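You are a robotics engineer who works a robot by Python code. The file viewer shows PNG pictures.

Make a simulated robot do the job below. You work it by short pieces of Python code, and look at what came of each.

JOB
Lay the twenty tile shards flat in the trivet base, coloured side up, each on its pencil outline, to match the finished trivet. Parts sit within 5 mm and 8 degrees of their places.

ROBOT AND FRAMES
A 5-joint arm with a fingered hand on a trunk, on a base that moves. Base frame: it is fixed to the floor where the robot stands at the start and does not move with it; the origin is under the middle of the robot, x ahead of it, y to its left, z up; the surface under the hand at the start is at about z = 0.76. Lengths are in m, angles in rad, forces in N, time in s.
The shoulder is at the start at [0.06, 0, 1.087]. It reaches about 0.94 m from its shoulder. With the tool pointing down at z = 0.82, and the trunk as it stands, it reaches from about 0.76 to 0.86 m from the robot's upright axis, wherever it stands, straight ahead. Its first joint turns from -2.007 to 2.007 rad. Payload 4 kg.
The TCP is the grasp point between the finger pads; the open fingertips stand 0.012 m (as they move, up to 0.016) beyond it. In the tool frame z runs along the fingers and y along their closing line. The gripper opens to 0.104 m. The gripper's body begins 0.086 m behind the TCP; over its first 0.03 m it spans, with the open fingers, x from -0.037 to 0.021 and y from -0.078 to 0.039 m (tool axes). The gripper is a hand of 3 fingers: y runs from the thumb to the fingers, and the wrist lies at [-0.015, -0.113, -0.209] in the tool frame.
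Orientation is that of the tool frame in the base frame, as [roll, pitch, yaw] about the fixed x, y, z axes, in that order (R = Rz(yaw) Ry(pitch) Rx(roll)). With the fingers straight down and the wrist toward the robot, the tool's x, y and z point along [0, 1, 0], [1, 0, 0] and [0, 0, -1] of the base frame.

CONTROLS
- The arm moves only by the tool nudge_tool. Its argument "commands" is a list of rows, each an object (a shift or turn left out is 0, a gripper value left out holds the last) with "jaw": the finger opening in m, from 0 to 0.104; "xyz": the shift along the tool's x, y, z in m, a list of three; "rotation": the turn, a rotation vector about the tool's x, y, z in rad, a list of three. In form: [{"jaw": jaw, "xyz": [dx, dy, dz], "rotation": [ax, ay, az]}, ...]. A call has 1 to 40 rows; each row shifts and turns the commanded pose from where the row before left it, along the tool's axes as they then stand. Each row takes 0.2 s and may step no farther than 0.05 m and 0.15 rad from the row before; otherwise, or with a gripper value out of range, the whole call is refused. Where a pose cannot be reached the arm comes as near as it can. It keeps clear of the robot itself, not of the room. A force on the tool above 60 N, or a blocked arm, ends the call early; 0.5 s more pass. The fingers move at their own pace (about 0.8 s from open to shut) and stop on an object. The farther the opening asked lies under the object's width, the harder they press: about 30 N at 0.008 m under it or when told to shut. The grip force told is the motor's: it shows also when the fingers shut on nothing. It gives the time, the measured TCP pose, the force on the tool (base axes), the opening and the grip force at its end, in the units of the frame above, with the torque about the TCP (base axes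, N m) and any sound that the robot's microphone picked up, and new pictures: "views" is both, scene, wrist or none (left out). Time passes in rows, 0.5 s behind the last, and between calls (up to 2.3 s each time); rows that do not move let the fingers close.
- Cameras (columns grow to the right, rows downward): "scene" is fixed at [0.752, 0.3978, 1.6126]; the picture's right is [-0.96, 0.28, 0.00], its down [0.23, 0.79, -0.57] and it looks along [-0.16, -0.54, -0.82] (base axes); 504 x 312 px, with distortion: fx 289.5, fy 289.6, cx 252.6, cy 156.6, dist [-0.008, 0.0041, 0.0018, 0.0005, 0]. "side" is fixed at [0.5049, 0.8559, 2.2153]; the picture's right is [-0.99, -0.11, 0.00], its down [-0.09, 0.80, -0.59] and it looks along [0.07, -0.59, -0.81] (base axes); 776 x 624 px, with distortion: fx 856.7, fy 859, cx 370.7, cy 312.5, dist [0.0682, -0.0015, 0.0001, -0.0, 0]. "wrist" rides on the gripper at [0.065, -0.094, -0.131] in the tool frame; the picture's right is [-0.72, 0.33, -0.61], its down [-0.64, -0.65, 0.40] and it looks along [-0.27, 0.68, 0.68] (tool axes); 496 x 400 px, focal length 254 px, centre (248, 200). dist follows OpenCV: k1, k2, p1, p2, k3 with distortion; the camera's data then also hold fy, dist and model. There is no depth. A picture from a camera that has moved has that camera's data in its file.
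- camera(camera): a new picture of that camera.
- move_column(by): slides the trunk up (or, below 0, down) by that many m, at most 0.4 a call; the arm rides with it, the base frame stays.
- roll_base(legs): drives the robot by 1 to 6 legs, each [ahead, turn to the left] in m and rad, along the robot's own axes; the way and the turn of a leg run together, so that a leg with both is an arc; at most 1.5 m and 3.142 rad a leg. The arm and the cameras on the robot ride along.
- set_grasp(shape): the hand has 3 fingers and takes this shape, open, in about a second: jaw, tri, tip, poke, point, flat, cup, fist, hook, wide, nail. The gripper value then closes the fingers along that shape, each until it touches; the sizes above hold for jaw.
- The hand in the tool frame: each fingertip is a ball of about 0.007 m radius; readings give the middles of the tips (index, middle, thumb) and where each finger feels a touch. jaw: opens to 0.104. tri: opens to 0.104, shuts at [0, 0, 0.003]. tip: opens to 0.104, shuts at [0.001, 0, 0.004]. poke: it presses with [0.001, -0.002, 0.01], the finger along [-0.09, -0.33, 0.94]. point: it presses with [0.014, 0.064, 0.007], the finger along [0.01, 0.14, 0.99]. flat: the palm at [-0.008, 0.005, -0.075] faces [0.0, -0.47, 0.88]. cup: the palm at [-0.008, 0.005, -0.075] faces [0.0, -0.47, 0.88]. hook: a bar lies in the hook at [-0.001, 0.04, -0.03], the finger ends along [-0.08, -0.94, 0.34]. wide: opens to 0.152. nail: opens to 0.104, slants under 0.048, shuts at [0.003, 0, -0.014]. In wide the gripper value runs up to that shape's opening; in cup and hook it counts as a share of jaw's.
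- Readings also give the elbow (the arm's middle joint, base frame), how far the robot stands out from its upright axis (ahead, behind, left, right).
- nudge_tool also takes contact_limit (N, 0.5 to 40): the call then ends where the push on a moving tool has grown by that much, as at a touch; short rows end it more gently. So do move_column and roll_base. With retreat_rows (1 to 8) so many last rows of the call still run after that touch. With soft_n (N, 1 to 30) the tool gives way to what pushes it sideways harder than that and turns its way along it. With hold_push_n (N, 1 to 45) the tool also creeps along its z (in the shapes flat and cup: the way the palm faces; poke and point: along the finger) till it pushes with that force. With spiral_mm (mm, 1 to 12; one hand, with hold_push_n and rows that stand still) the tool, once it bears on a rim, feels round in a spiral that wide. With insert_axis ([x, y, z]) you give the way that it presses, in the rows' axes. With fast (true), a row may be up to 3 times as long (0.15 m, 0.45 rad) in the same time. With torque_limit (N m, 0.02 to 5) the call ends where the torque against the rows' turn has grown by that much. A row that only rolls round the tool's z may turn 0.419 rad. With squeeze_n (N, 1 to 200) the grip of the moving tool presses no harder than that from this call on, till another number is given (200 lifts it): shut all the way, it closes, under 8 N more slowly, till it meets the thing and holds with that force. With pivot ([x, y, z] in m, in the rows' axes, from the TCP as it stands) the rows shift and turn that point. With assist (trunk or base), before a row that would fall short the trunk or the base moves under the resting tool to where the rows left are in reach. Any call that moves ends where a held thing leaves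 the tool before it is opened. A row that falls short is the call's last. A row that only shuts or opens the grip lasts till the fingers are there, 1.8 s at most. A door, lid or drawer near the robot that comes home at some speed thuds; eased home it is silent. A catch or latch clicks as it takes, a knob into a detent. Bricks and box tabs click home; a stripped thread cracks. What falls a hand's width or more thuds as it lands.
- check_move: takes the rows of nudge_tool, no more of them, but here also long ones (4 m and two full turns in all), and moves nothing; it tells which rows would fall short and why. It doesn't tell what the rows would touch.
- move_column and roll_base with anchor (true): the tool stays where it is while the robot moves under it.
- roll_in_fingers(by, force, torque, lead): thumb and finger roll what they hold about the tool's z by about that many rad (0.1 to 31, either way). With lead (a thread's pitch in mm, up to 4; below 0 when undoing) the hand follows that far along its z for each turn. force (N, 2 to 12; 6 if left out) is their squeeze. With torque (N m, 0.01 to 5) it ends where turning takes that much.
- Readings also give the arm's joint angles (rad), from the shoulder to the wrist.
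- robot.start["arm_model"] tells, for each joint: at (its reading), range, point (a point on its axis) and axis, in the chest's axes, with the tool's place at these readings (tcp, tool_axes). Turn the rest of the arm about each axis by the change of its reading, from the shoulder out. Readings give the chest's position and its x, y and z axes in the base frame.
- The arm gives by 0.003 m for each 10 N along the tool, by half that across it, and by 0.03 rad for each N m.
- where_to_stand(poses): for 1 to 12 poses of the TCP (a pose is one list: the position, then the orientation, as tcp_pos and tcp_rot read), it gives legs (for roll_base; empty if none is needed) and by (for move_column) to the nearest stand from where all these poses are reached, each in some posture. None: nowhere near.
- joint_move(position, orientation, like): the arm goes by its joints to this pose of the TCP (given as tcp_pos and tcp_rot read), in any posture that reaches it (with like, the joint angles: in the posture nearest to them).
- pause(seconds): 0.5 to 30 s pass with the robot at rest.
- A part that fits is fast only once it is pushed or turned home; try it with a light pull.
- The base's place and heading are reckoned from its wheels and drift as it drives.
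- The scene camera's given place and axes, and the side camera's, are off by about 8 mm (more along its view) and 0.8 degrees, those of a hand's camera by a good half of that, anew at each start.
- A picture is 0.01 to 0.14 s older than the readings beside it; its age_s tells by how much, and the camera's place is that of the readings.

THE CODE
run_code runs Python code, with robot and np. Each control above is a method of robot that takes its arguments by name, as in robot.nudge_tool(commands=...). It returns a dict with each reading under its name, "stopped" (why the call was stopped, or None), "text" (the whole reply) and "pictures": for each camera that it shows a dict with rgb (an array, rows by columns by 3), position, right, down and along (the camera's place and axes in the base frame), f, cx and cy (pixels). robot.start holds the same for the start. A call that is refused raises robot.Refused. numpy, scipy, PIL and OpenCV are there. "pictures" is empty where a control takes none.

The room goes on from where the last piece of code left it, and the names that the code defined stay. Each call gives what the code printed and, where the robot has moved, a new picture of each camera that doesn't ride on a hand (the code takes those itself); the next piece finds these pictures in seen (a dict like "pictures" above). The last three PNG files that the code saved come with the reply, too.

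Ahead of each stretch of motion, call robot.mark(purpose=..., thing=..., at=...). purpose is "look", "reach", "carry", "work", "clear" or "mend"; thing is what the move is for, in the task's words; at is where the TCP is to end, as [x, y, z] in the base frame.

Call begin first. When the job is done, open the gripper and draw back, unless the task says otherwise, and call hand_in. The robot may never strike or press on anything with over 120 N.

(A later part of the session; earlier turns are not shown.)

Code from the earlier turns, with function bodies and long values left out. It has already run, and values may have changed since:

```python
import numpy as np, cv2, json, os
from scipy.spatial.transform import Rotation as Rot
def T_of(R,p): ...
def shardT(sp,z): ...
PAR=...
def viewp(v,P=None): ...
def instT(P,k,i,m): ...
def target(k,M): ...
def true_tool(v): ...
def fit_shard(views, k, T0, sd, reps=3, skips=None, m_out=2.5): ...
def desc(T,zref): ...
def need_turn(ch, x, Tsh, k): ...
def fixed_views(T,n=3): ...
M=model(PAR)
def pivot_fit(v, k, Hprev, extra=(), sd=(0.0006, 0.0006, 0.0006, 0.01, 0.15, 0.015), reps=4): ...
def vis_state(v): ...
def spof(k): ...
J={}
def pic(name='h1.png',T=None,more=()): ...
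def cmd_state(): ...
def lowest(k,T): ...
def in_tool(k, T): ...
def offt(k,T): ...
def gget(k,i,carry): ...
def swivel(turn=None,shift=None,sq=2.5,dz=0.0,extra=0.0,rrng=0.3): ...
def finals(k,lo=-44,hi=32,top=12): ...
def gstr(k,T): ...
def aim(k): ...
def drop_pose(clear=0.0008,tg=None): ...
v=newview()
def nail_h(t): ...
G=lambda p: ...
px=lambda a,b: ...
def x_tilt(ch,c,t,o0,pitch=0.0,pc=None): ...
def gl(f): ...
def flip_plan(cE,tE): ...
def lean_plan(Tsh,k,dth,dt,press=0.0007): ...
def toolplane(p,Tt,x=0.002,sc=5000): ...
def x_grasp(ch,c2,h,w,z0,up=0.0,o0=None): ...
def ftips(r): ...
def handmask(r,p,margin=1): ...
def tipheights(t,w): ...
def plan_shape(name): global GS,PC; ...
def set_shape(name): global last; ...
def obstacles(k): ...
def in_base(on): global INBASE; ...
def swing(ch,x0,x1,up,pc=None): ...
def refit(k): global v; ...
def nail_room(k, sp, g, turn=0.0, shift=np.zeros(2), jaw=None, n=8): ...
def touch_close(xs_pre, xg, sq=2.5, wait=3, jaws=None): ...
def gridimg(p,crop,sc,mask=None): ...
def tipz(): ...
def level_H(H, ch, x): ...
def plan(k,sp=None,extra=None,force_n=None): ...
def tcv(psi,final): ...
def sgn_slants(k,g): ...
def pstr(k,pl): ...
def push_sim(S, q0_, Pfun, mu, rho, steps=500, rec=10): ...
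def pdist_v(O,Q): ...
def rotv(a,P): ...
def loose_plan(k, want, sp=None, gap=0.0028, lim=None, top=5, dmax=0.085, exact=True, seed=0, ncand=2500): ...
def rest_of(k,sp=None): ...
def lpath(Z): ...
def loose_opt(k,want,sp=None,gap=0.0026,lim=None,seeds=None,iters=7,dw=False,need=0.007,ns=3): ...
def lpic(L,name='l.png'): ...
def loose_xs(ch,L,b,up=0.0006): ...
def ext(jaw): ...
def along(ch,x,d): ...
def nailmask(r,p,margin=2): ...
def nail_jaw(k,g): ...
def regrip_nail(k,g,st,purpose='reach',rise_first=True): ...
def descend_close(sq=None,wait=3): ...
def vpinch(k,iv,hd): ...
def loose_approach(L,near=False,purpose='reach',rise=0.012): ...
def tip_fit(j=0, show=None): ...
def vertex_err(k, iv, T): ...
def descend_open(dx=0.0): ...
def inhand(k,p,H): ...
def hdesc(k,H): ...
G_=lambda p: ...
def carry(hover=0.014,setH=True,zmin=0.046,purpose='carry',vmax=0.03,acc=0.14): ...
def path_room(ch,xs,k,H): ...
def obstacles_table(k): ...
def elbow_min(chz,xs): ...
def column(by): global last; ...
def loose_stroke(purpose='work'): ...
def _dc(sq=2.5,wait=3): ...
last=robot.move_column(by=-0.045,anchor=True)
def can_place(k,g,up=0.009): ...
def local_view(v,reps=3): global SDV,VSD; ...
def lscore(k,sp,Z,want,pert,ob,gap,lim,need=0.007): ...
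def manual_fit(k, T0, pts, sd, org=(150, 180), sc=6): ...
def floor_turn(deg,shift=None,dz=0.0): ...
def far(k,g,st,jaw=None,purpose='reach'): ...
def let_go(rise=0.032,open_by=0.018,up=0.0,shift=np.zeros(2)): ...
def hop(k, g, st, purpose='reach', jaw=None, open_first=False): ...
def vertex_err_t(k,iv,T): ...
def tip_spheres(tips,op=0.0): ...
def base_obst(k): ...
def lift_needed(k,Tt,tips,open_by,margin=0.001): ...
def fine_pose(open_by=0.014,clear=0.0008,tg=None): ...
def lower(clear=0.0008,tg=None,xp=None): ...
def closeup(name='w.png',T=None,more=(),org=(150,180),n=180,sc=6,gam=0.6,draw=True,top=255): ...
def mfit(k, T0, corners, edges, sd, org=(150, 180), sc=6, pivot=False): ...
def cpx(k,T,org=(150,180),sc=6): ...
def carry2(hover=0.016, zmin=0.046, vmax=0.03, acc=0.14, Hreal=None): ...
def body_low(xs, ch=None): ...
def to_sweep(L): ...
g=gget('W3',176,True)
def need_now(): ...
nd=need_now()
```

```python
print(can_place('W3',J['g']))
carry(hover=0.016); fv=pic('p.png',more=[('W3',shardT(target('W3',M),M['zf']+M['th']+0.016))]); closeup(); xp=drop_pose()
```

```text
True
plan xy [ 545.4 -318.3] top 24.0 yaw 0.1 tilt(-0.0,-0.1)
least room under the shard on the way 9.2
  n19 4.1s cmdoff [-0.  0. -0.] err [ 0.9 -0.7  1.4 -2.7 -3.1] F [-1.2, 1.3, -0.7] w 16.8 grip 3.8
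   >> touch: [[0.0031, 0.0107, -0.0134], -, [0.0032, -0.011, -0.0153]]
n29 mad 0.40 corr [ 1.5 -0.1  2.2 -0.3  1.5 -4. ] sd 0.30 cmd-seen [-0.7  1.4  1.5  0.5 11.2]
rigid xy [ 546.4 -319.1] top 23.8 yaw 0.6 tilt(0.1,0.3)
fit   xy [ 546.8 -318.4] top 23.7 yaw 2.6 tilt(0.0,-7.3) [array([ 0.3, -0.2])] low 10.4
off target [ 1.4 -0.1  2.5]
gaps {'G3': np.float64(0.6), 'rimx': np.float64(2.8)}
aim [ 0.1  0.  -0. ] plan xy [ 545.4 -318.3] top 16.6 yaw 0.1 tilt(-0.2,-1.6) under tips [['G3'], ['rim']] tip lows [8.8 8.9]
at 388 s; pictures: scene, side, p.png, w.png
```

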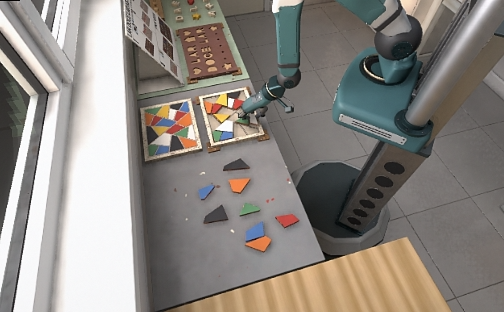

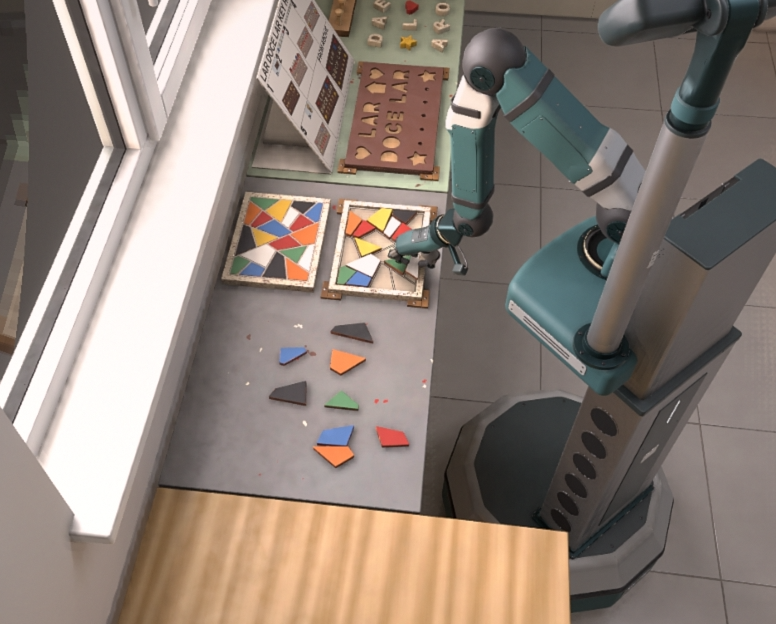

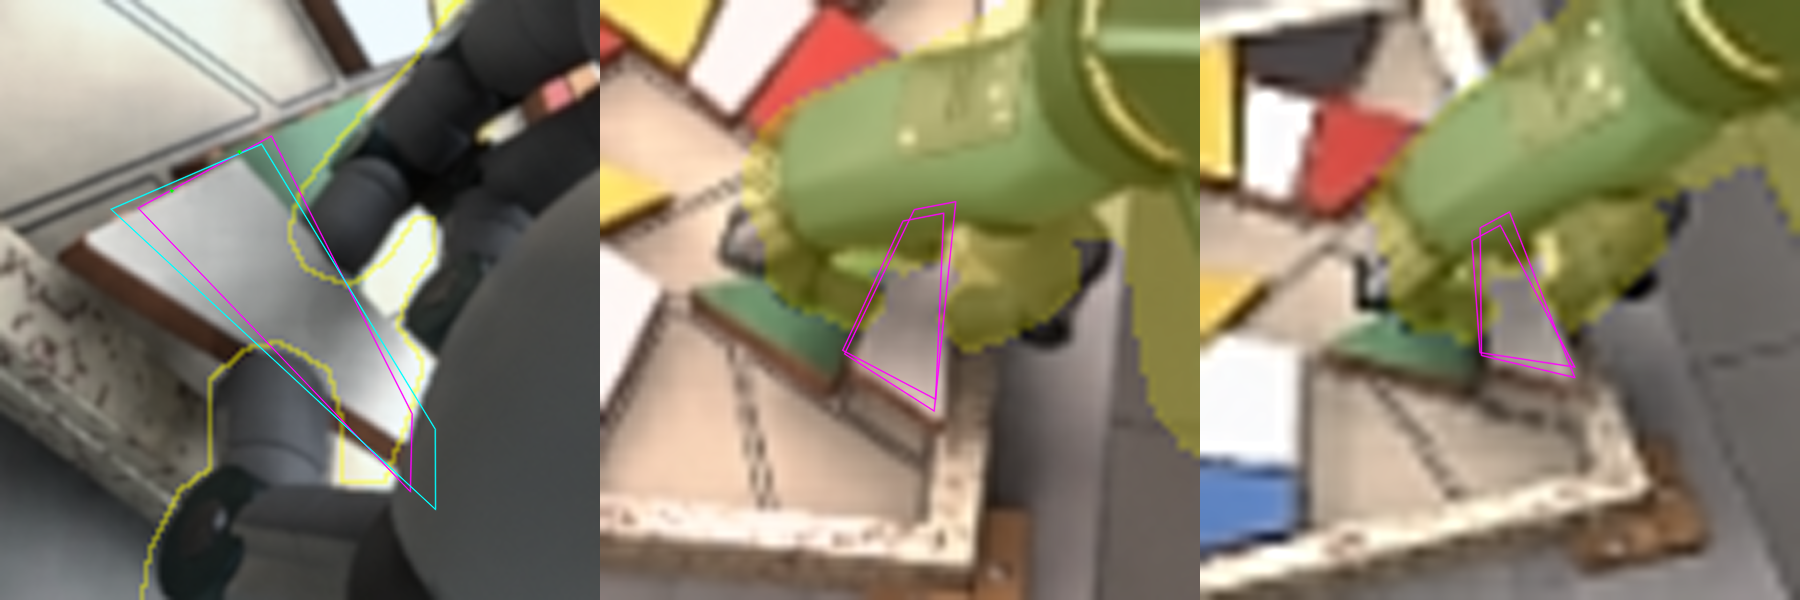

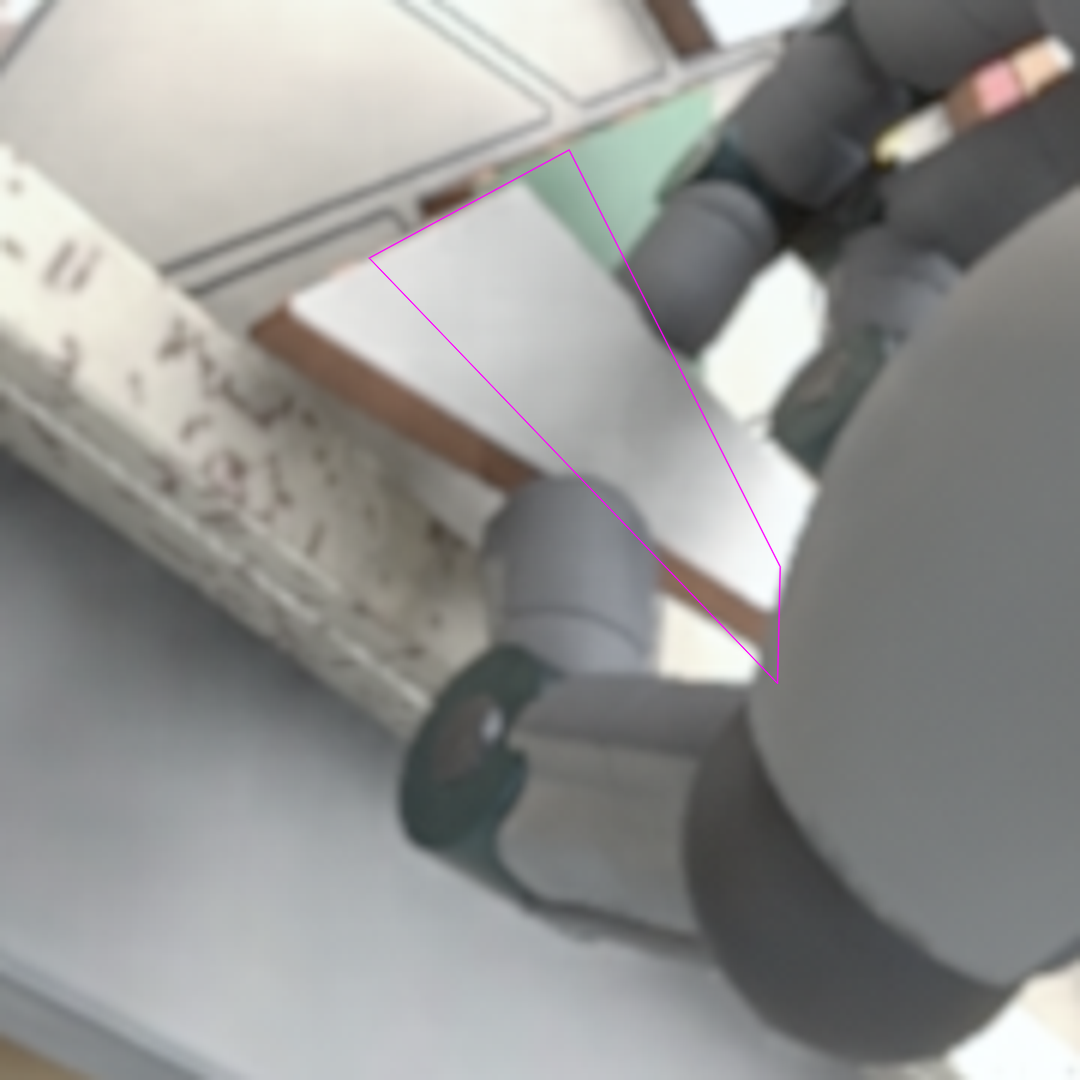

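```python
k='W3'; Tr=true_tool(v)@(np.linalg.inv(true_tool(v))@J['T']); print(cpx(k,J['T']))
```

```text
[[569. 149.]
 [369. 258.]
 [777. 683.]
 [780. 566.]]
at 388 s; pictures: none, as the robot has not moved
```

```python
cs={0:(521,181),1:(289,301)}; es=[(1,(535,468)),(1,(662,546)),(1,(770,612)),(3,(618,283)),(3,(702,384))]
T0=J['T'].copy()
T=mfit(k,T0,cs,es,[0.0012,0.0008,0.001,0.02,0.4,0.06],pivot=True); print(desc(T,M['zf']),'low %.1f'%((lowest(k,T)-M['zf'])*1e3),in_tool(k,T))
fv=fixed_views(true_tool(v)); H,sd,ms=pivot_fit(v,k,np.linalg.inv(true_tool(v))@T,extra=fv,sd=(0.001,0.001,0.001,0.03,0.15,0.05)); T2=true_tool(v)@H; print(desc(T2,M['zf']),'low %.1f'%((lowest(k,T2)-M['zf'])*1e3),sd,[(e['vi'],e['res'].round(1)) for e in ms],in_tool(k,T2))
J['T']=T2; J['H']=H; J['ms']=ms; fv=pic('p.png'); closeup(more=[(k,T)]); print(last['text'][-900:])
```

```text
manual [ 0.2 -0.3 -0.2  0.3  0.7  0.1 -0.4  0.5 -0.2]
xy [ 546.  -319.5] top 23.3 yaw 3.1 tilt(1.7,10.2) low 9.4 slant [-7.  8.] off -0.9 w 21.2
xy [ 545.1 -318.5] top 24.3 yaw 3.1 tilt(3.2,11.4) low 9.9 [0.00014741 0.00031083 0.00046315 0.02617686 0.01185044 0.00666403] [(0, array([-0.,  0.])), (0, array([-0., -0.])), (1, array([0.1, 0.1])), (1, array([0.3, 0.4]))] slant [-7.  8.] off -1.7 w 21.0
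time_s: 387.9
tcp_pos: [0.5452, -0.3252, 0.7829]
tcp_rot: [-3.14, 0.224, 1.477]
wrist_force: [-1.2, 1.3, -0.7]
ft_torque: [0.02, 0.05, -0.04]
gripper_width: 0.0168
gripper_force: 3.8
shape: nail
fingertips: [[0.0034, 0.0157, -0.0144], [-0.0095, -0.0042, -0.0554], [0.0017, -0.0171, -0.0147]]
touch: [[0.0031, 0.0107, -0.0134], -, [0.0032, -0.011, -0.0153]]
joint angles: [-0.403, 0.827, 0.0, 2.426, 0.0, -0.787, -0.361]
elbow: [0.4355, -0.2817, 1.3461]
joints allow a turn about the tool's z of: [0.0, 0.0]
trunk travel left (down, up): [-0.657, 0.333]
robot x, y, heading: [0.1378, -0.1389, -0.783]
stands out: [0.462, 0.286, 0.326, 0.326]
chest position: [0.1384, -0.1389, 1.1434]
chest axes: [[0.7085, -0.7057, -0.0001], [0.7057, 0.7085, -0.0002], [0.0002, 0.0, 1.0]]
at 388 s; pictures: p.png, w.png
```

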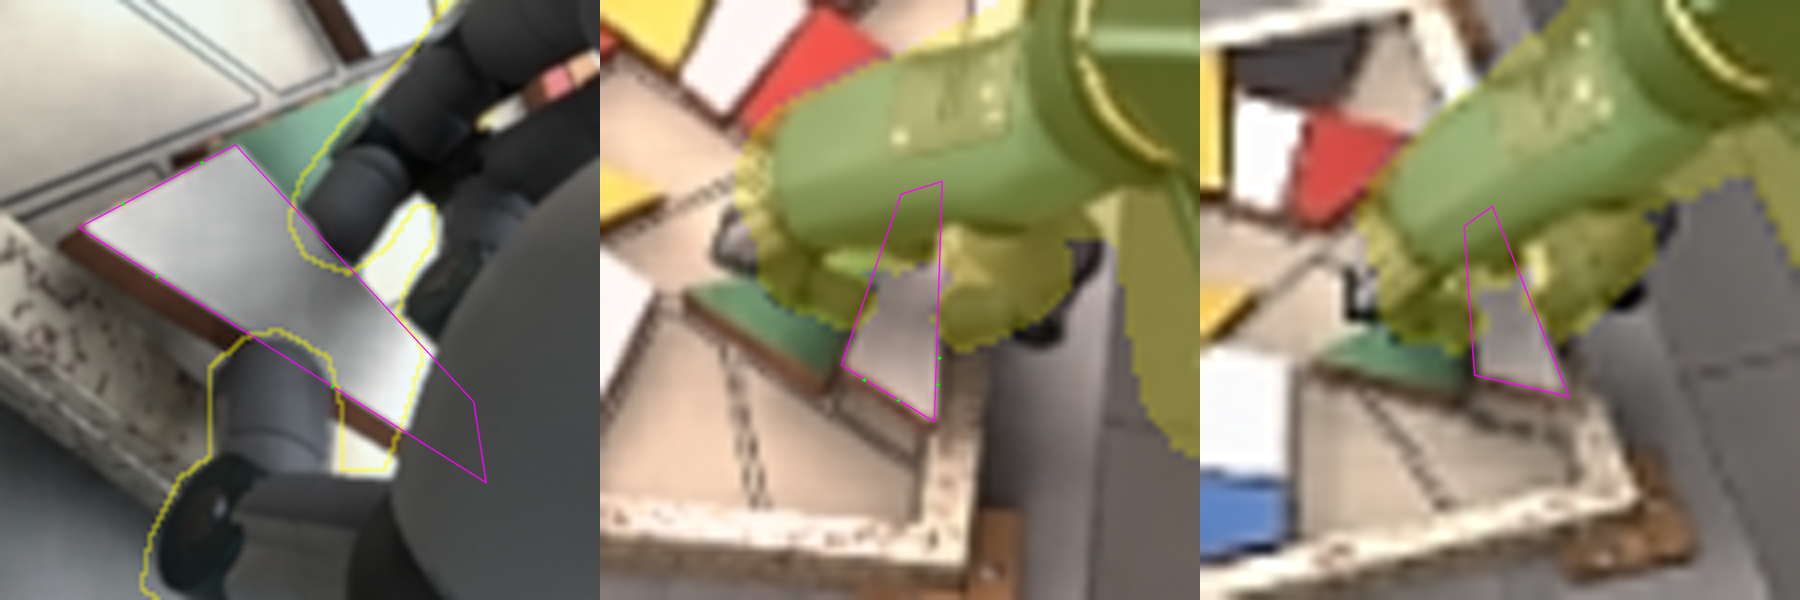

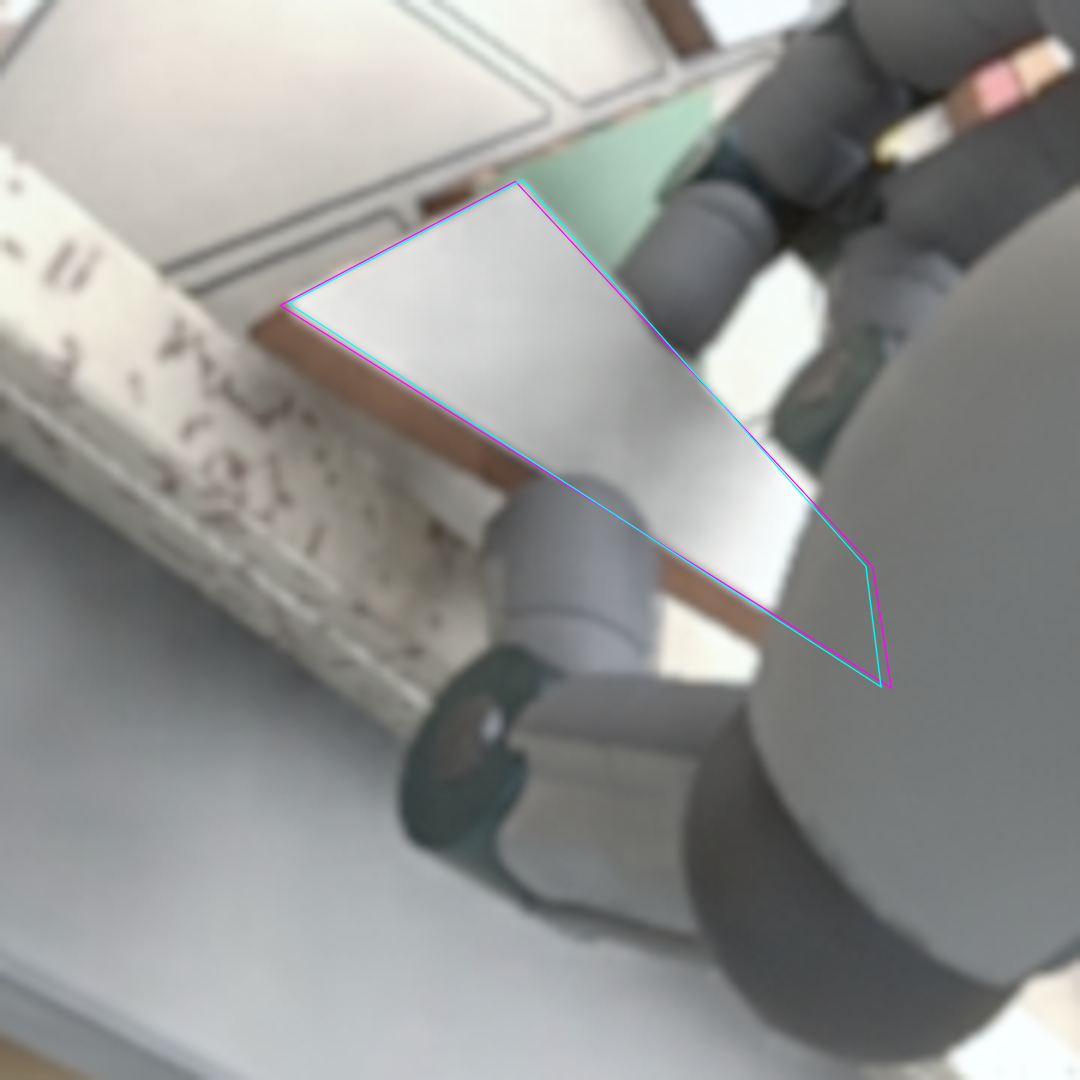

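```python
Tm=T_of(Rot.from_matrix([T[:3,:3],T2[:3,:3]]).mean().as_matrix(),(T[:3,3]+T2[:3,3])/2); J['T']=Tm; J['H']=np.linalg.inv(true_tool(v))@Tm
def pivot_fit2(k,H,sd=(0.0007,0.0007,0.0006,0.015,0.1,0.03)):
    fv=fixed_views(true_tool(v)); H,sdo,ms=pivot_fit(v,k,H,extra=fv,sd=sd); T=true_tool(v)@H; J['H']=H; J['T']=T; J['ms']=ms
    print('all views',desc(T,M['zf']),'low %.1f'%((lowest(k,T)-M['zf'])*1e3),[(e['vi'],e['res'].round(1)) for e in ms],'off',offt(k,T),gstr(k,T))
Hs=J['H'].copy()
lower(clear=0.001,tg=aim('W3')+[0.0002,0.001,0]); pivot_fit2('W3',Hs); fv=pic('p.png',more=[('W3',shardT(target('W3',M),J['T'][2,3]))]); closeup()
```

```text
aim [ 0.3  1.  -0. ] plan xy [ 545.6 -317.3] top 17.3 yaw 0.1 tilt(-0.3,-2.2) under tips [['G3'], ['rim']] tip lows [9.  8.7]
move [  0.9   2.   -7.4 -16.2  65.7]
  n2 0.8s cmdoff [ 0. -0.  0.] err [-0.3 -0.4  0.5  3.2 -1.9] F [-0.5, 0.7, -0.8] w 16.8 grip 3.8
   >> touch: [[0.003, 0.0096, -0.0146], -, [0.0034, -0.0106, -0.0147]]
n26 mad 0.35 corr [-0.1  0.9  1.2  1.8  1.9 -0.2] sd 0.26 cmd-seen [-0.4  1.3  2.4  1.   6.9]
rigid xy [ 545.9 -317.3] top 15.9 yaw -0.2 tilt(1.2,8.6)
fit   xy [ 545.8 -317.3] top 16.1 yaw -0.7 tilt(1.1,10.3) [array([-0.,  0.]), array([0., 0.]), array([-0. ,  0.1])] low 1.8
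off target [ 0.4  1.  -0.8]
tip lows [8.  7.6] gaps {'G3': np.float64(3.1), 'rimx': np.float64(2.9)}
all views xy [ 545.6 -317.1] top 16.4 yaw -0.7 tilt(1.2,10.1) low 2.3 [(0, array([-0. ,  0.1])), (0, array([ 0., -0.])), (0, array([-0.1,  0.1])), (1, array([-0.2, -0.1])), (1, array([0.1, 0.2]))] off [ 0.2  1.2 -0.7] {'G3': np.float64(3.4), 'rimx': np.float64(2.7)}
at 389 s; pictures: scene, side, p.png, w.png
```

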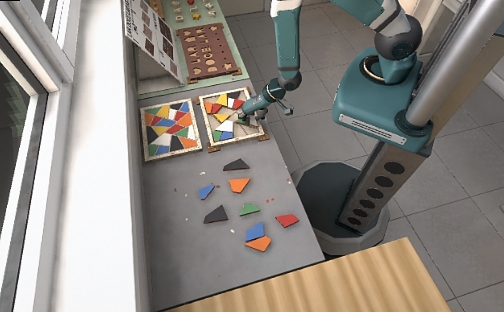

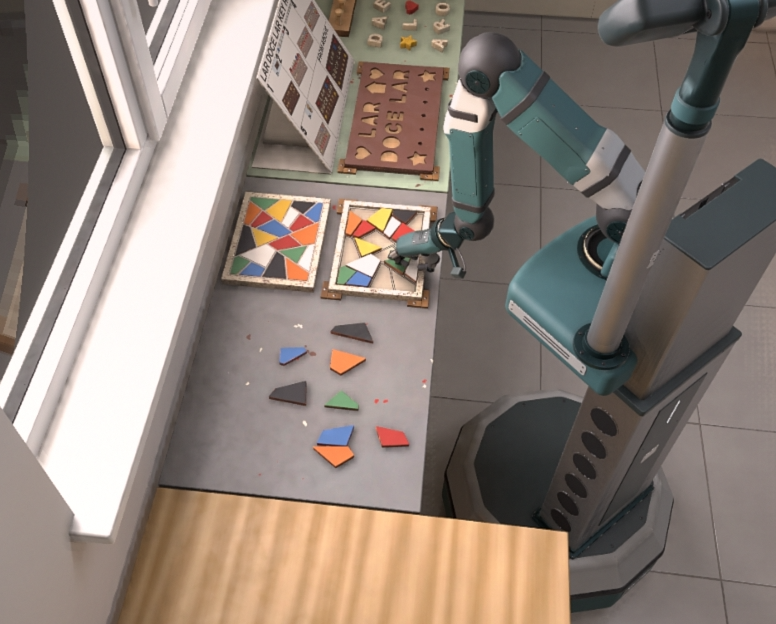

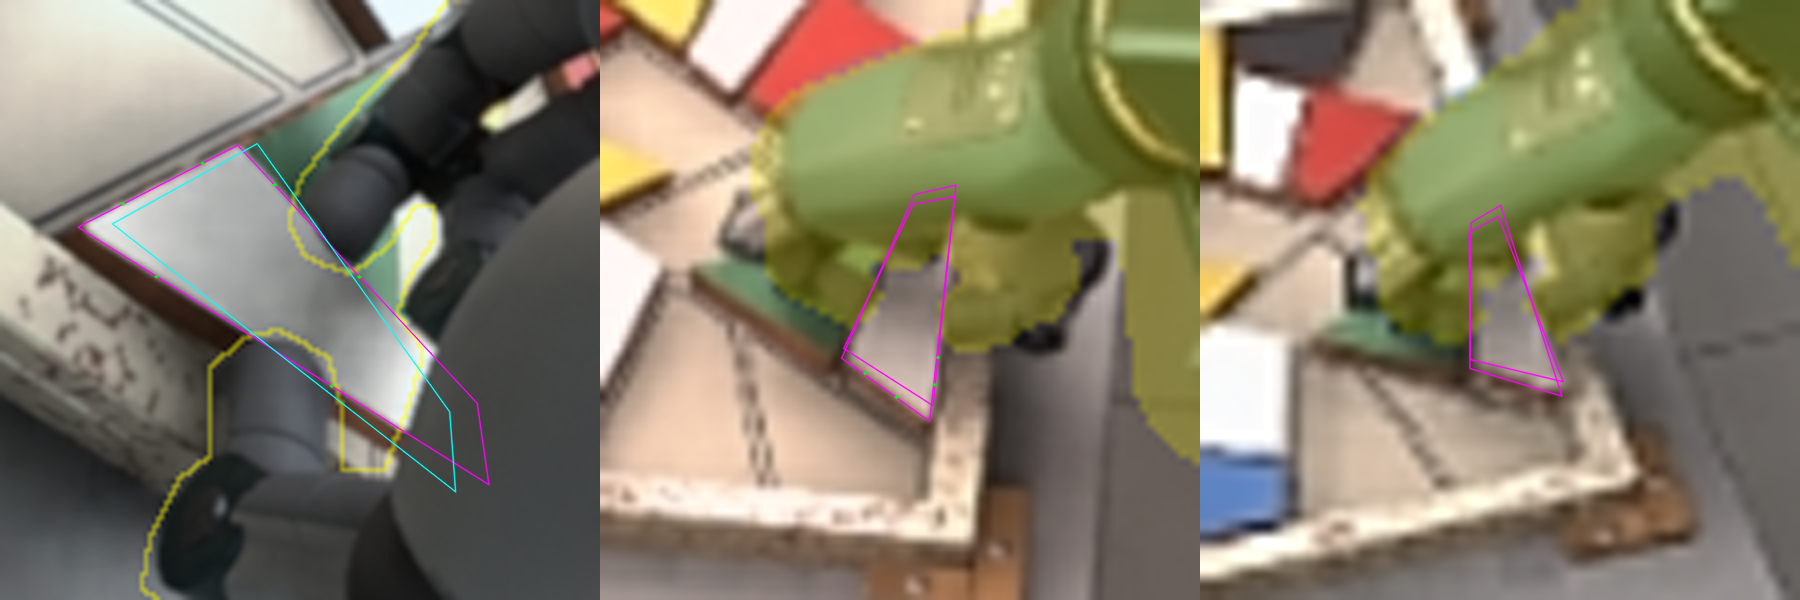

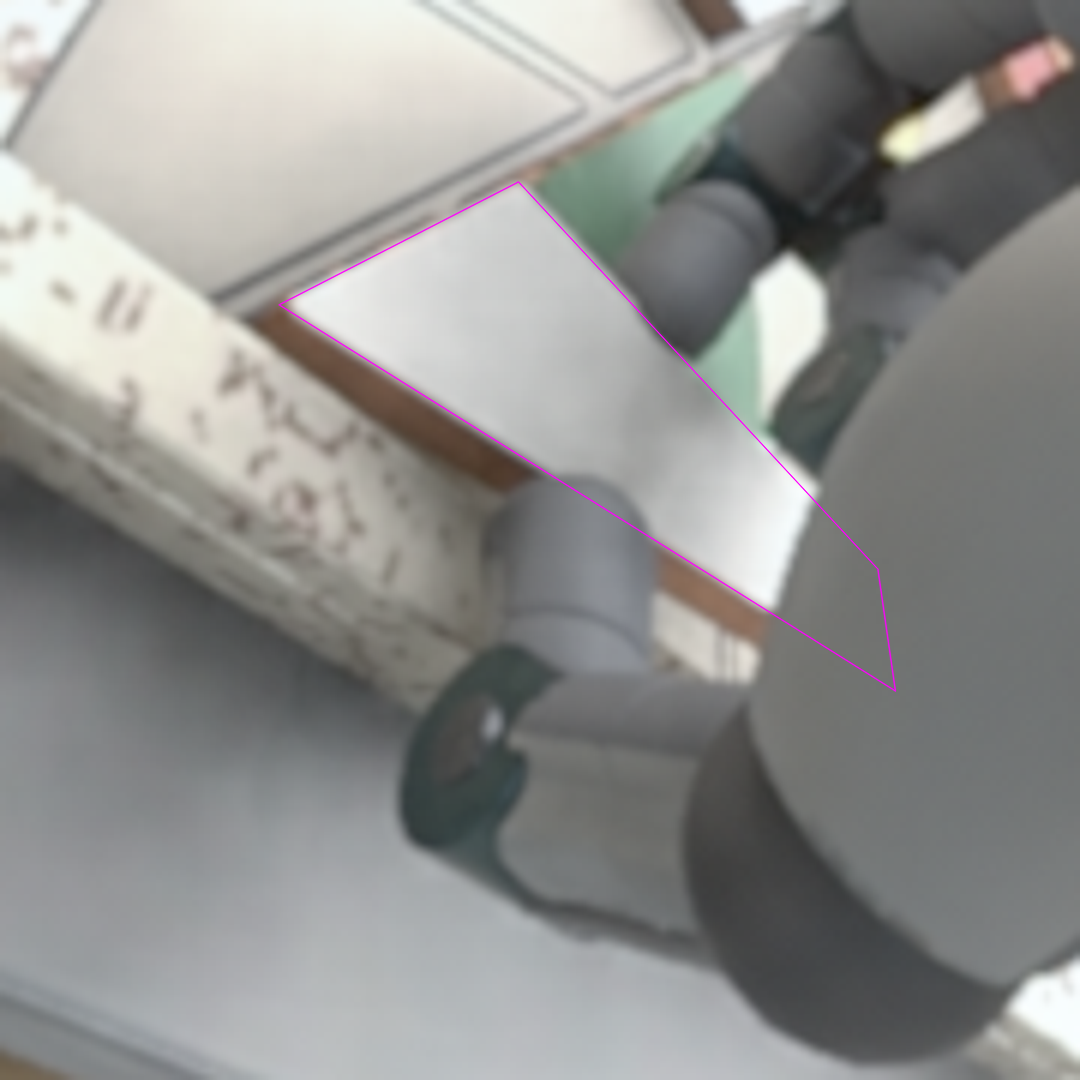

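```python
let_go(rise=0.034,open_by=0.018,up=0.0009,shift=np.array([0.0001,0.0])); closeup()
```

```text
n7 2.2s cmdoff [ 0. -1.  0.] err [-0.6  0.1  0.1  3.  -2. ] F [0.1, 0.2, 0.4] w 36.3 grip 0.2
n36 mad 0.23 corr [-1.   1.4 -0.1  2.1  1.4 -0.8] sd 0.22
PLACED W3 off [1.6 0.6 2.7] [array([ 0.3, -0.2]), array([-0.1,  0.3]), array([ 0.2, -0.1])]
gaps {'G3': np.float64(0.5), 'rimx': np.float64(2.9)}
at 391 s; pictures: scene, side, p.png, w.png
```

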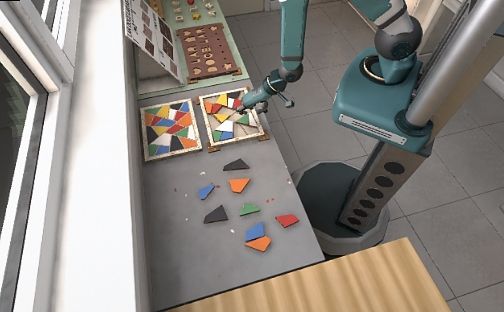

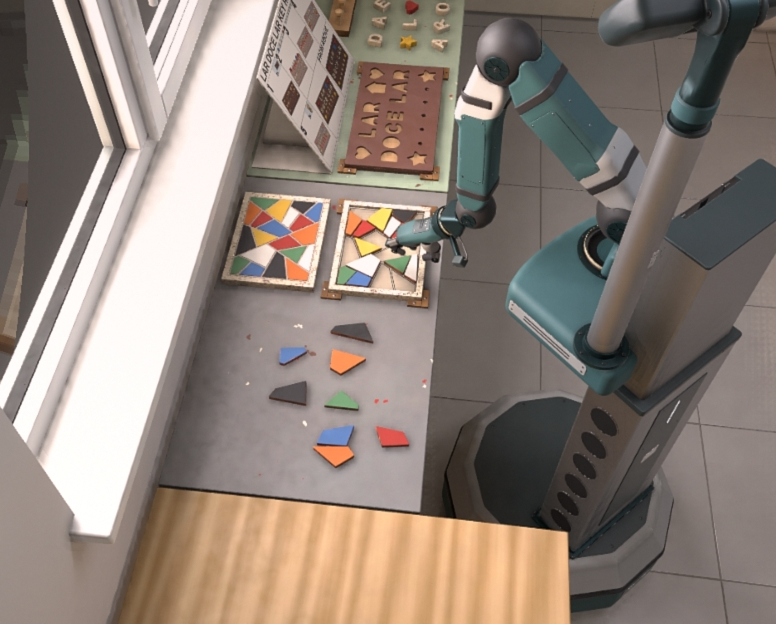

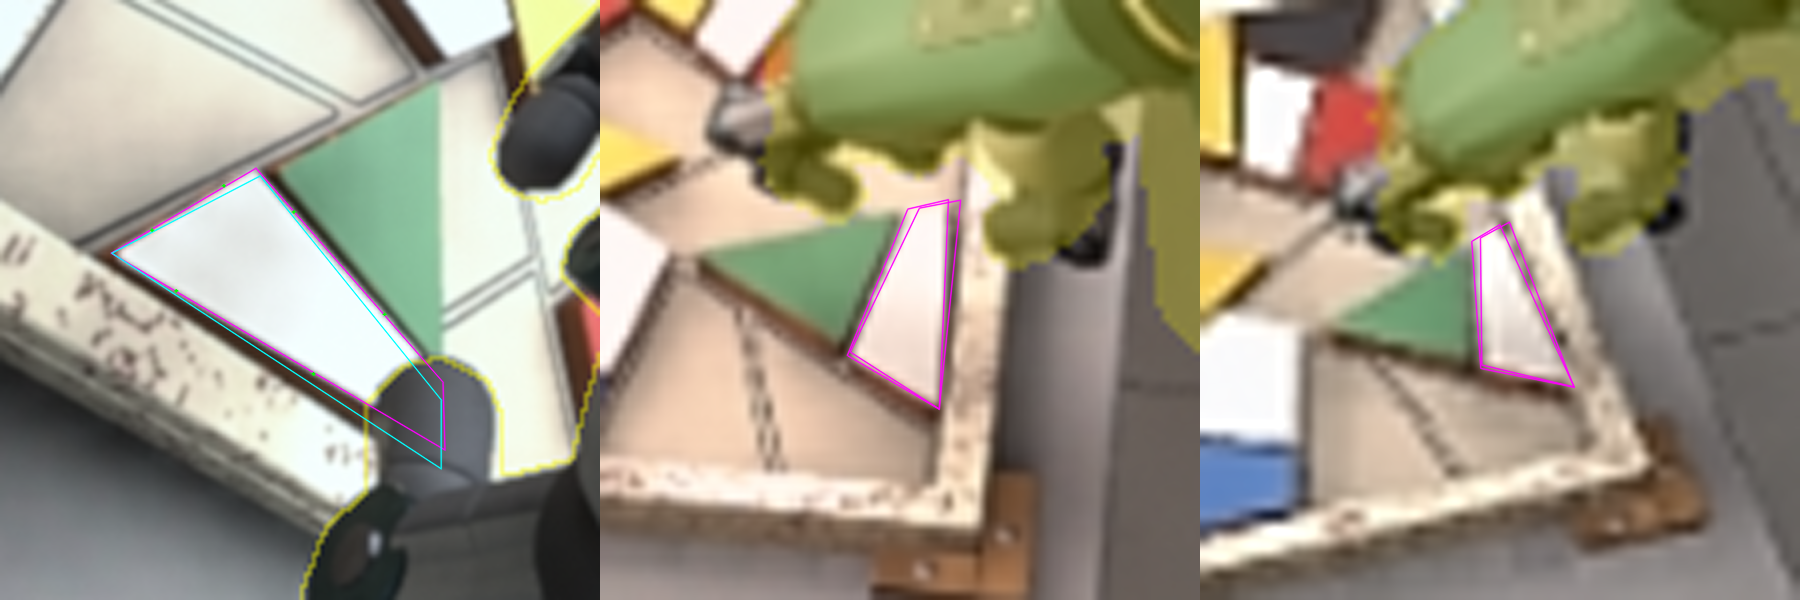

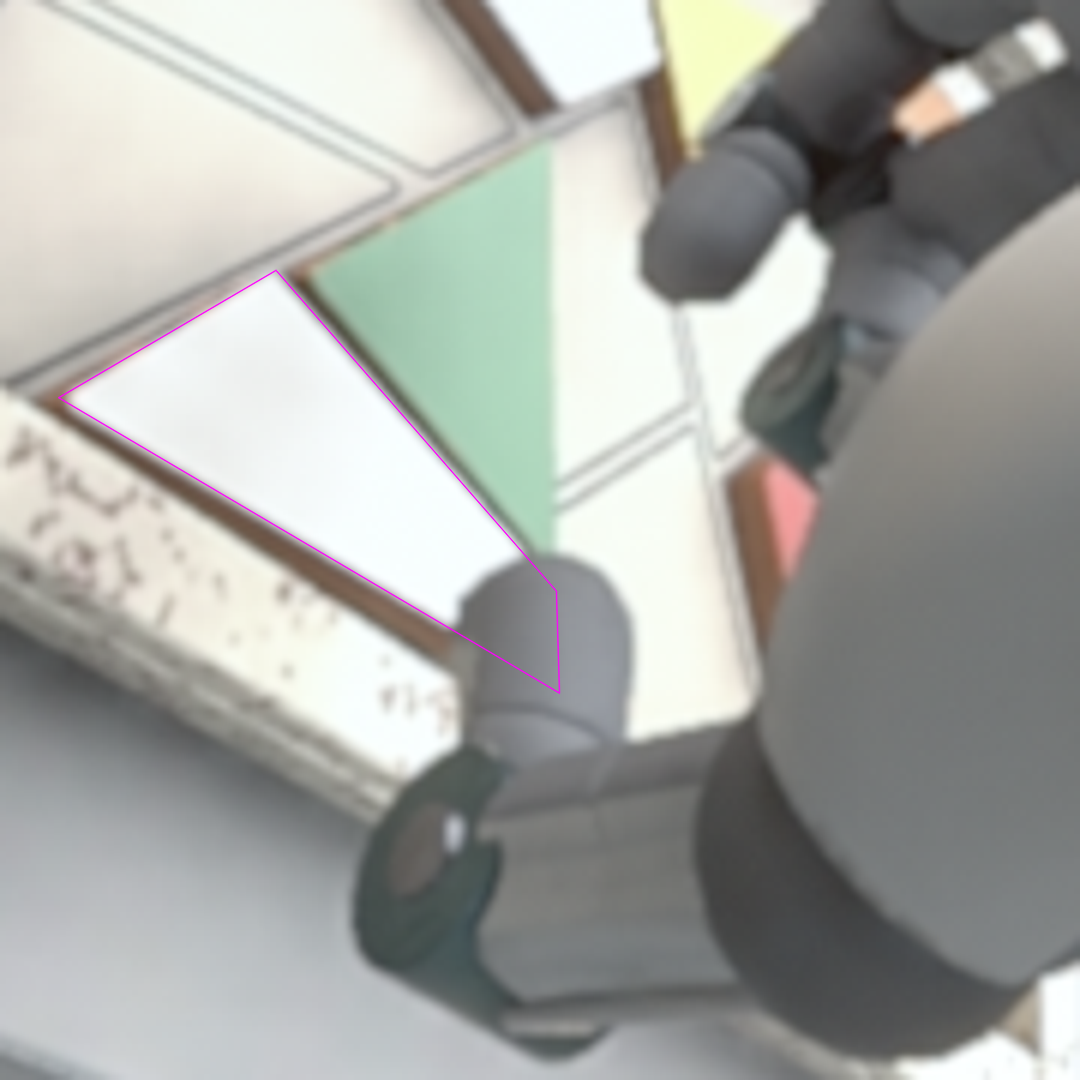

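```python
def flat_check(k,vv=None):
    vv=v if vv is None else vv; T0=instT(PAR,k,100,M); T1,sd,ms=fit_shard([(viewp(vv),vv['mask'],0.85)]+fixed_views(true_tool(vv)),k,T0,[0.003,0.003,0.003,0.12,0.12,0.1],reps=4); print(k,desc(T1,M['zf']),'sd',(sd*[1e3,1e3,1e3,57,57,57]).round(1),len(ms))
flat_check('W3')
plan_shape('tip'); k='B3'; finals(k); print(spof(k),rest_of(k))
LGOAL=lambda E:np.maximum(0,0.79-E[:,0])*300+np.maximum(0,E[:,1]+0.09)*200
LL=loose_opt(k,86,ns=3,iters=7,need=0.009,lim=(-46,45)); LGOAL=None; lpic(LL); plan_shape('nail')
```

```text
W3 xy [ 546.6 -317.5] top 8.7 yaw 2.4 tilt(0.7,0.4) sd [0.2 0.2 0.4 0.6 0.5 0.3] 8
  i152 psi -19 slant [ 6. 28.] w 43 off -2.5 corner 1.5 rob 28 [['K2'], ['O2', 'rim']]
  i332 psi -19 slant [ 6. 28.] w 43 off -2.0 corner 1.0 rob 28 [['K2'], ['O2', 'rim']]
  i333 psi -17 slant [ 3. 25.] w 42 off -3.5 corner 1.4 rob 26 [['K2'], ['O2', 'rim']]
  i168 psi 13 slant [27. -5.] w 29 off -0.1 corner 17.4 rob 27 [['K2'], ['rim']]
  i169 psi 15 slant [24. -7.] w 29 off -0.1 corner 18.2 rob 24 [['K2'], ['rim']]
  i170 psi 17 slant [ 22. -10.] w 29 off -0.1 corner 18.5 rob 22 [['K2'], ['rim']]
  i171 psi 19 slant [ 19. -13.] w 29 off -0.1 corner 17.7 rob 19 [['K2'], ['rim']]
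  i172 psi 21 slant [ 16. -16.] w 29 off -0.1 corner 17.0 rob 16 [['K2'], ['rim']]
  i173 psi 23 slant [ 13. -18.] w 29 off -0.1 corner 16.2 rob 18 [['K2'], ['rim']]
  i174 psi 25 slant [ 10. -21.] w 29 off -0.1 corner 15.4 rob 21 [['K2'], ['rim']]
  i175 psi 27 slant [  8. -24.] w 29 off -0.1 corner 14.6 rob 24 [['K2'], ['rim']]
  i176 psi 29 slant [  5. -27.] w 29 off -0.0 corner 13.8 rob 27 [['K2'], ['rim']]
  i177 psi 31 slant [  2. -29.] w 29 off 0.0 corner 12.9 rob 30 [['K2'], ['rim']]
[ 0.77164164 -0.07699737 -0.86102598] 96.08366017017194
  sc 5.9 psi0 -41 hand turn 86 w 34 -> got 85 (84..86) shift [14. 15.] room 30.0 corner 5.7
  sc 6.0 psi0 -41 hand turn 86 w 34 -> got 85 (84..86) shift [15. 18.] room 30.0 corner 5.5
  sc 6.0 psi0 -41 hand turn 86 w 34 -> got 85 (84..86) shift [18. 15.] room 30.0 corner 5.6
BEST sc 10.4 psi -46>42 w 33+0 push [-3.  1.] -> got 85 sd 1.2 (83..88) shift [35. -5.] room 30.0 corner 5.4 gap 3.3
at 391 s; pictures: l.png
```

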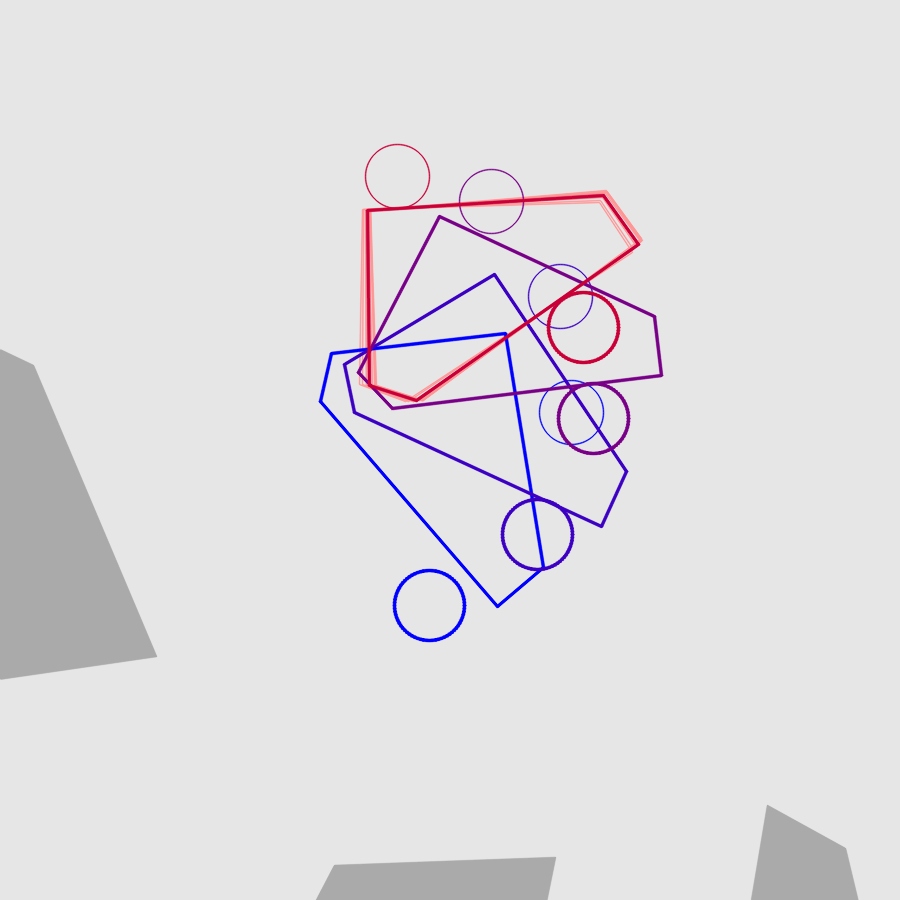

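```python
def sweep(L):
    to_sweep(L); d=spof(L['k'])-L['sp']
    if np.linalg.norm(d[:2])<0.0022 and abs(d[2])<0.03: loose_stroke()
    else: print('NOT STROKED',d)
sweep(LL); fv=pic('p.png')
g=gget('B3',172,True); print(nail_room('B3',spof('B3'),g,np.radians(rest_of('B3'))))
```

```text
shape tip 0.9s w 91 None
  n11 4.1s cmdoff [ 0. -0.  0.] err [ 0.3 -0.1  0.  -4.5 -0.5] F [-0.5, 0.1, 0.4] w 31.5 grip 0.2
n25 mad 0.21 corr [-0.6 -0.7  0.5 -3.7  3.3 -0.6] sd 0.19 cmd-seen [-0.4 -0.9  0.9 -2.2  2.3] shard moved [ 0.  -0.3 -0.7] [array([ 0., -0.]), array([-0.4, -0.4]), array([ 0.1, -0.2]), array([-0.3, -0.6])]
  n21 4.7s cmdoff [ 0.  0. -0.] err [ 0.9 -0.   0.1  0.5 -1.1] F [-0.1, -0.4, -0.3] w 31.6 grip 0.1
n2 mad 0.08 corr [-1.4  0.1  0.1 -0.   0.1 -0.2] sd 1.84 balls [ 8.9 11. ] cmd-seen [-0.4  2.   0.2 -0.9  5.4]
expect xy [806.3 -82.7] top 8.0 yaw 35.2 tilt(0.0,0.0)
found  xy [805.5 -79.7] top 8.0 yaw 27.9 tilt(-0.0,0.0) [array([-0.6,  0.4]), array([0., 0.]), array([ 0. , -0.1]), array([-0., -0.])]
rest 18.1
0.06329540863271073
at 401 s; pictures: scene, side, p.png
```

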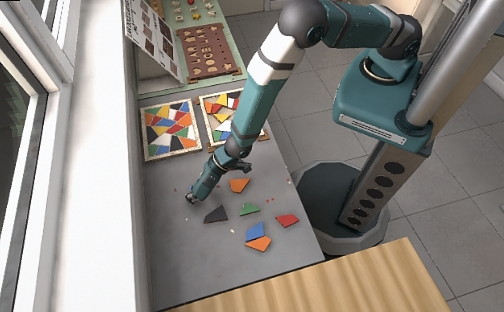

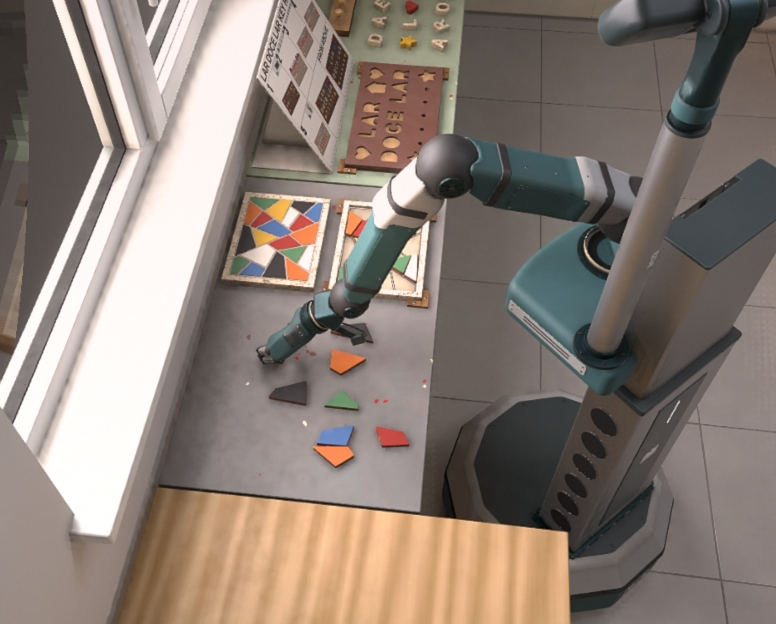

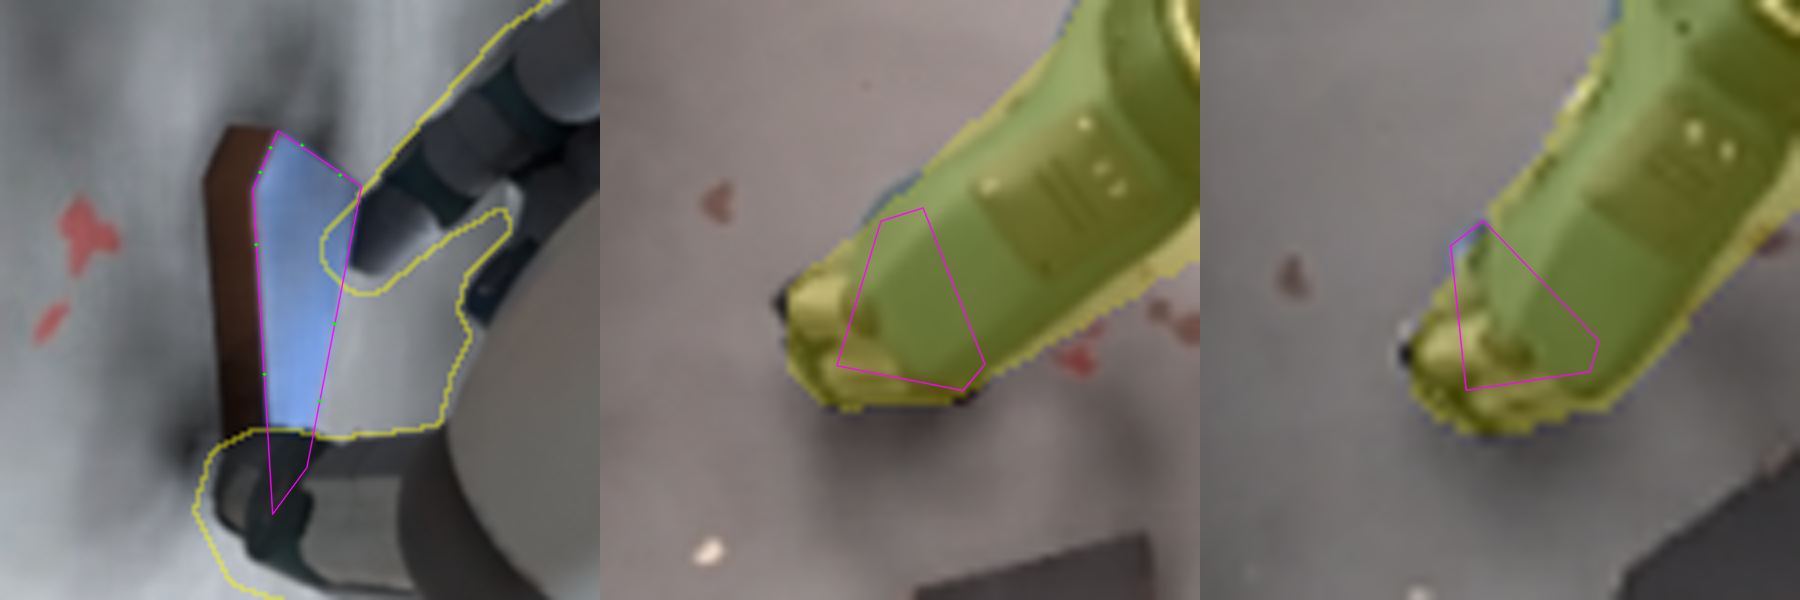

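```python
def nail_pick(k,g):
    regrip_nail(k,g,dict(a=0,b=rest_of(k),final=True))
nail_pick('B3',g); fv=pic('p.png')
r0=rest_of('B3')
if max(np.abs(e['res']).max() for e in J['ms'])<1 and len(J['ms'])>=3:
    descend_close(); nd=need_now(); print('need',nd)
    if last['gripper_force']>2 and abs(last['gripper_width']-J['g']['w']+0.0037)<0.002 and abs(nd-r0)<5:
        J['st']=dict(a=0,b=nd,final=True); swivel(sq=4,shift=np.zeros(2))
    fv=pic('p.png'); closeup()
```

```text
regrip slant [ 16. -16.] w 29 off -0.1 corner 17.0 jaw 37 psi 3 nail room 63.3
  n2 0.8s cmdoff [-0.  0. -0.] err [ 0.1  0.2 -1.1 -0.4 -1.7] F [0.0, -1.0, 1.0] w 31.6 grip 0.1
  shape nail 0.9s w 100 None
  n8 2.1s cmdoff [-0.  0. -0.] err [ 0.7 -0.1 -0.9  1.4 -1.2] F [-0.1, 0.3, 0.7] w 37.0 grip 0.0
n8 mad 0.33 corr [ 1.9  0.3 -0.1 -1.8 -3.4  4.5] sd 0.38 cmd-seen [ 1.8  1.1  0.6 -3.4  0.9] shard moved [-0.5 -0.8  0.1] [array([0.1, 0.1]), array([-0.2, -0.3]), array([ 0.1, -0. ]), array([0.2, 0.1]), array([-0.3, -0.1])]
  n10 3.5s cmdoff [ 0. -0.  0.] err [0.5 0.  1.6 1.8 4.1] F [-0.7, -0.2, 1.9] w 24.0 grip 3.5
   >> mean force: [-0.27, -0.72, 1.58]
   >> touch: [[0.0041, 0.0122, -0.0126], -, [0.0062, -0.0155, -0.0123]]
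   >> a touch in row 6; it went on from row 7
n5 mad 0.39 corr [ -1.2  -1.4  -0.1   1.2  -1.  -12. ] sd 0.34 cmd-plan [-0.   0.1 -1.   0.1  0.3] cmd-seen [ 0.4 -1.6  3.1 -4.4  7.8] balls [3.3 3.9]
was xy [805.  -80.5] top 8.0 yaw 28.0 tilt(0.0,0.0)
now xy [805.1 -75.7] top 8.0 yaw 29.5 tilt(0.0,0.0) [array([-0.1,  0. ]), array([-0.,  0.]), array([ 0. , -0.1]), array([-0.8, -0.8])] slant [-14.  18.] off -2.2 w 27.3
need 17.234926750433235
turn 16.8 shift [0. 0.] psi end 20
  n5 1.3s cmdoff [ 0. -0.  0.] err [ 0.5 -0.3 -1.  -3.4 -3.6] F [0.4, 0.6, 0.4] w 23.3 grip 4.2
   >> touch: [[0.0039, 0.0131, -0.0139], -, [0.0042, -0.0151, -0.0154]]
n4 mad 0.16 corr [ 0.7  0.2 -0.9  0.3 -3.9 -2.7] sd 0.36 balls [7.2 7.8] cmd-seen [ 1.2  1.5  0.7 -2.1  7.5]
expect xy [804.2 -76.4] top 8.0 yaw 46.3 tilt(0.0,0.0)
free   xy [804.9 -79.1] top 9.1 yaw 44.9 tilt(-0.0,1.1) [array([-0. ,  0.1]), array([-0. , -0.1]), array([ 0.1, -0. ]), array([-0.1,  0. ])]
flat   xy [805.8 -79.2] top 8.0 yaw 45.3 tilt(-0.0,0.0) [array([-0.1,  0.1]), array([ 0., -0.]), array([ 0.1, -0.1]), array([0.4, 0.2])] slant [-16.  15.] off -1.6 w 27.7
still needs 0.8
at 409 s; pictures: scene, side, p.png, w.png
```

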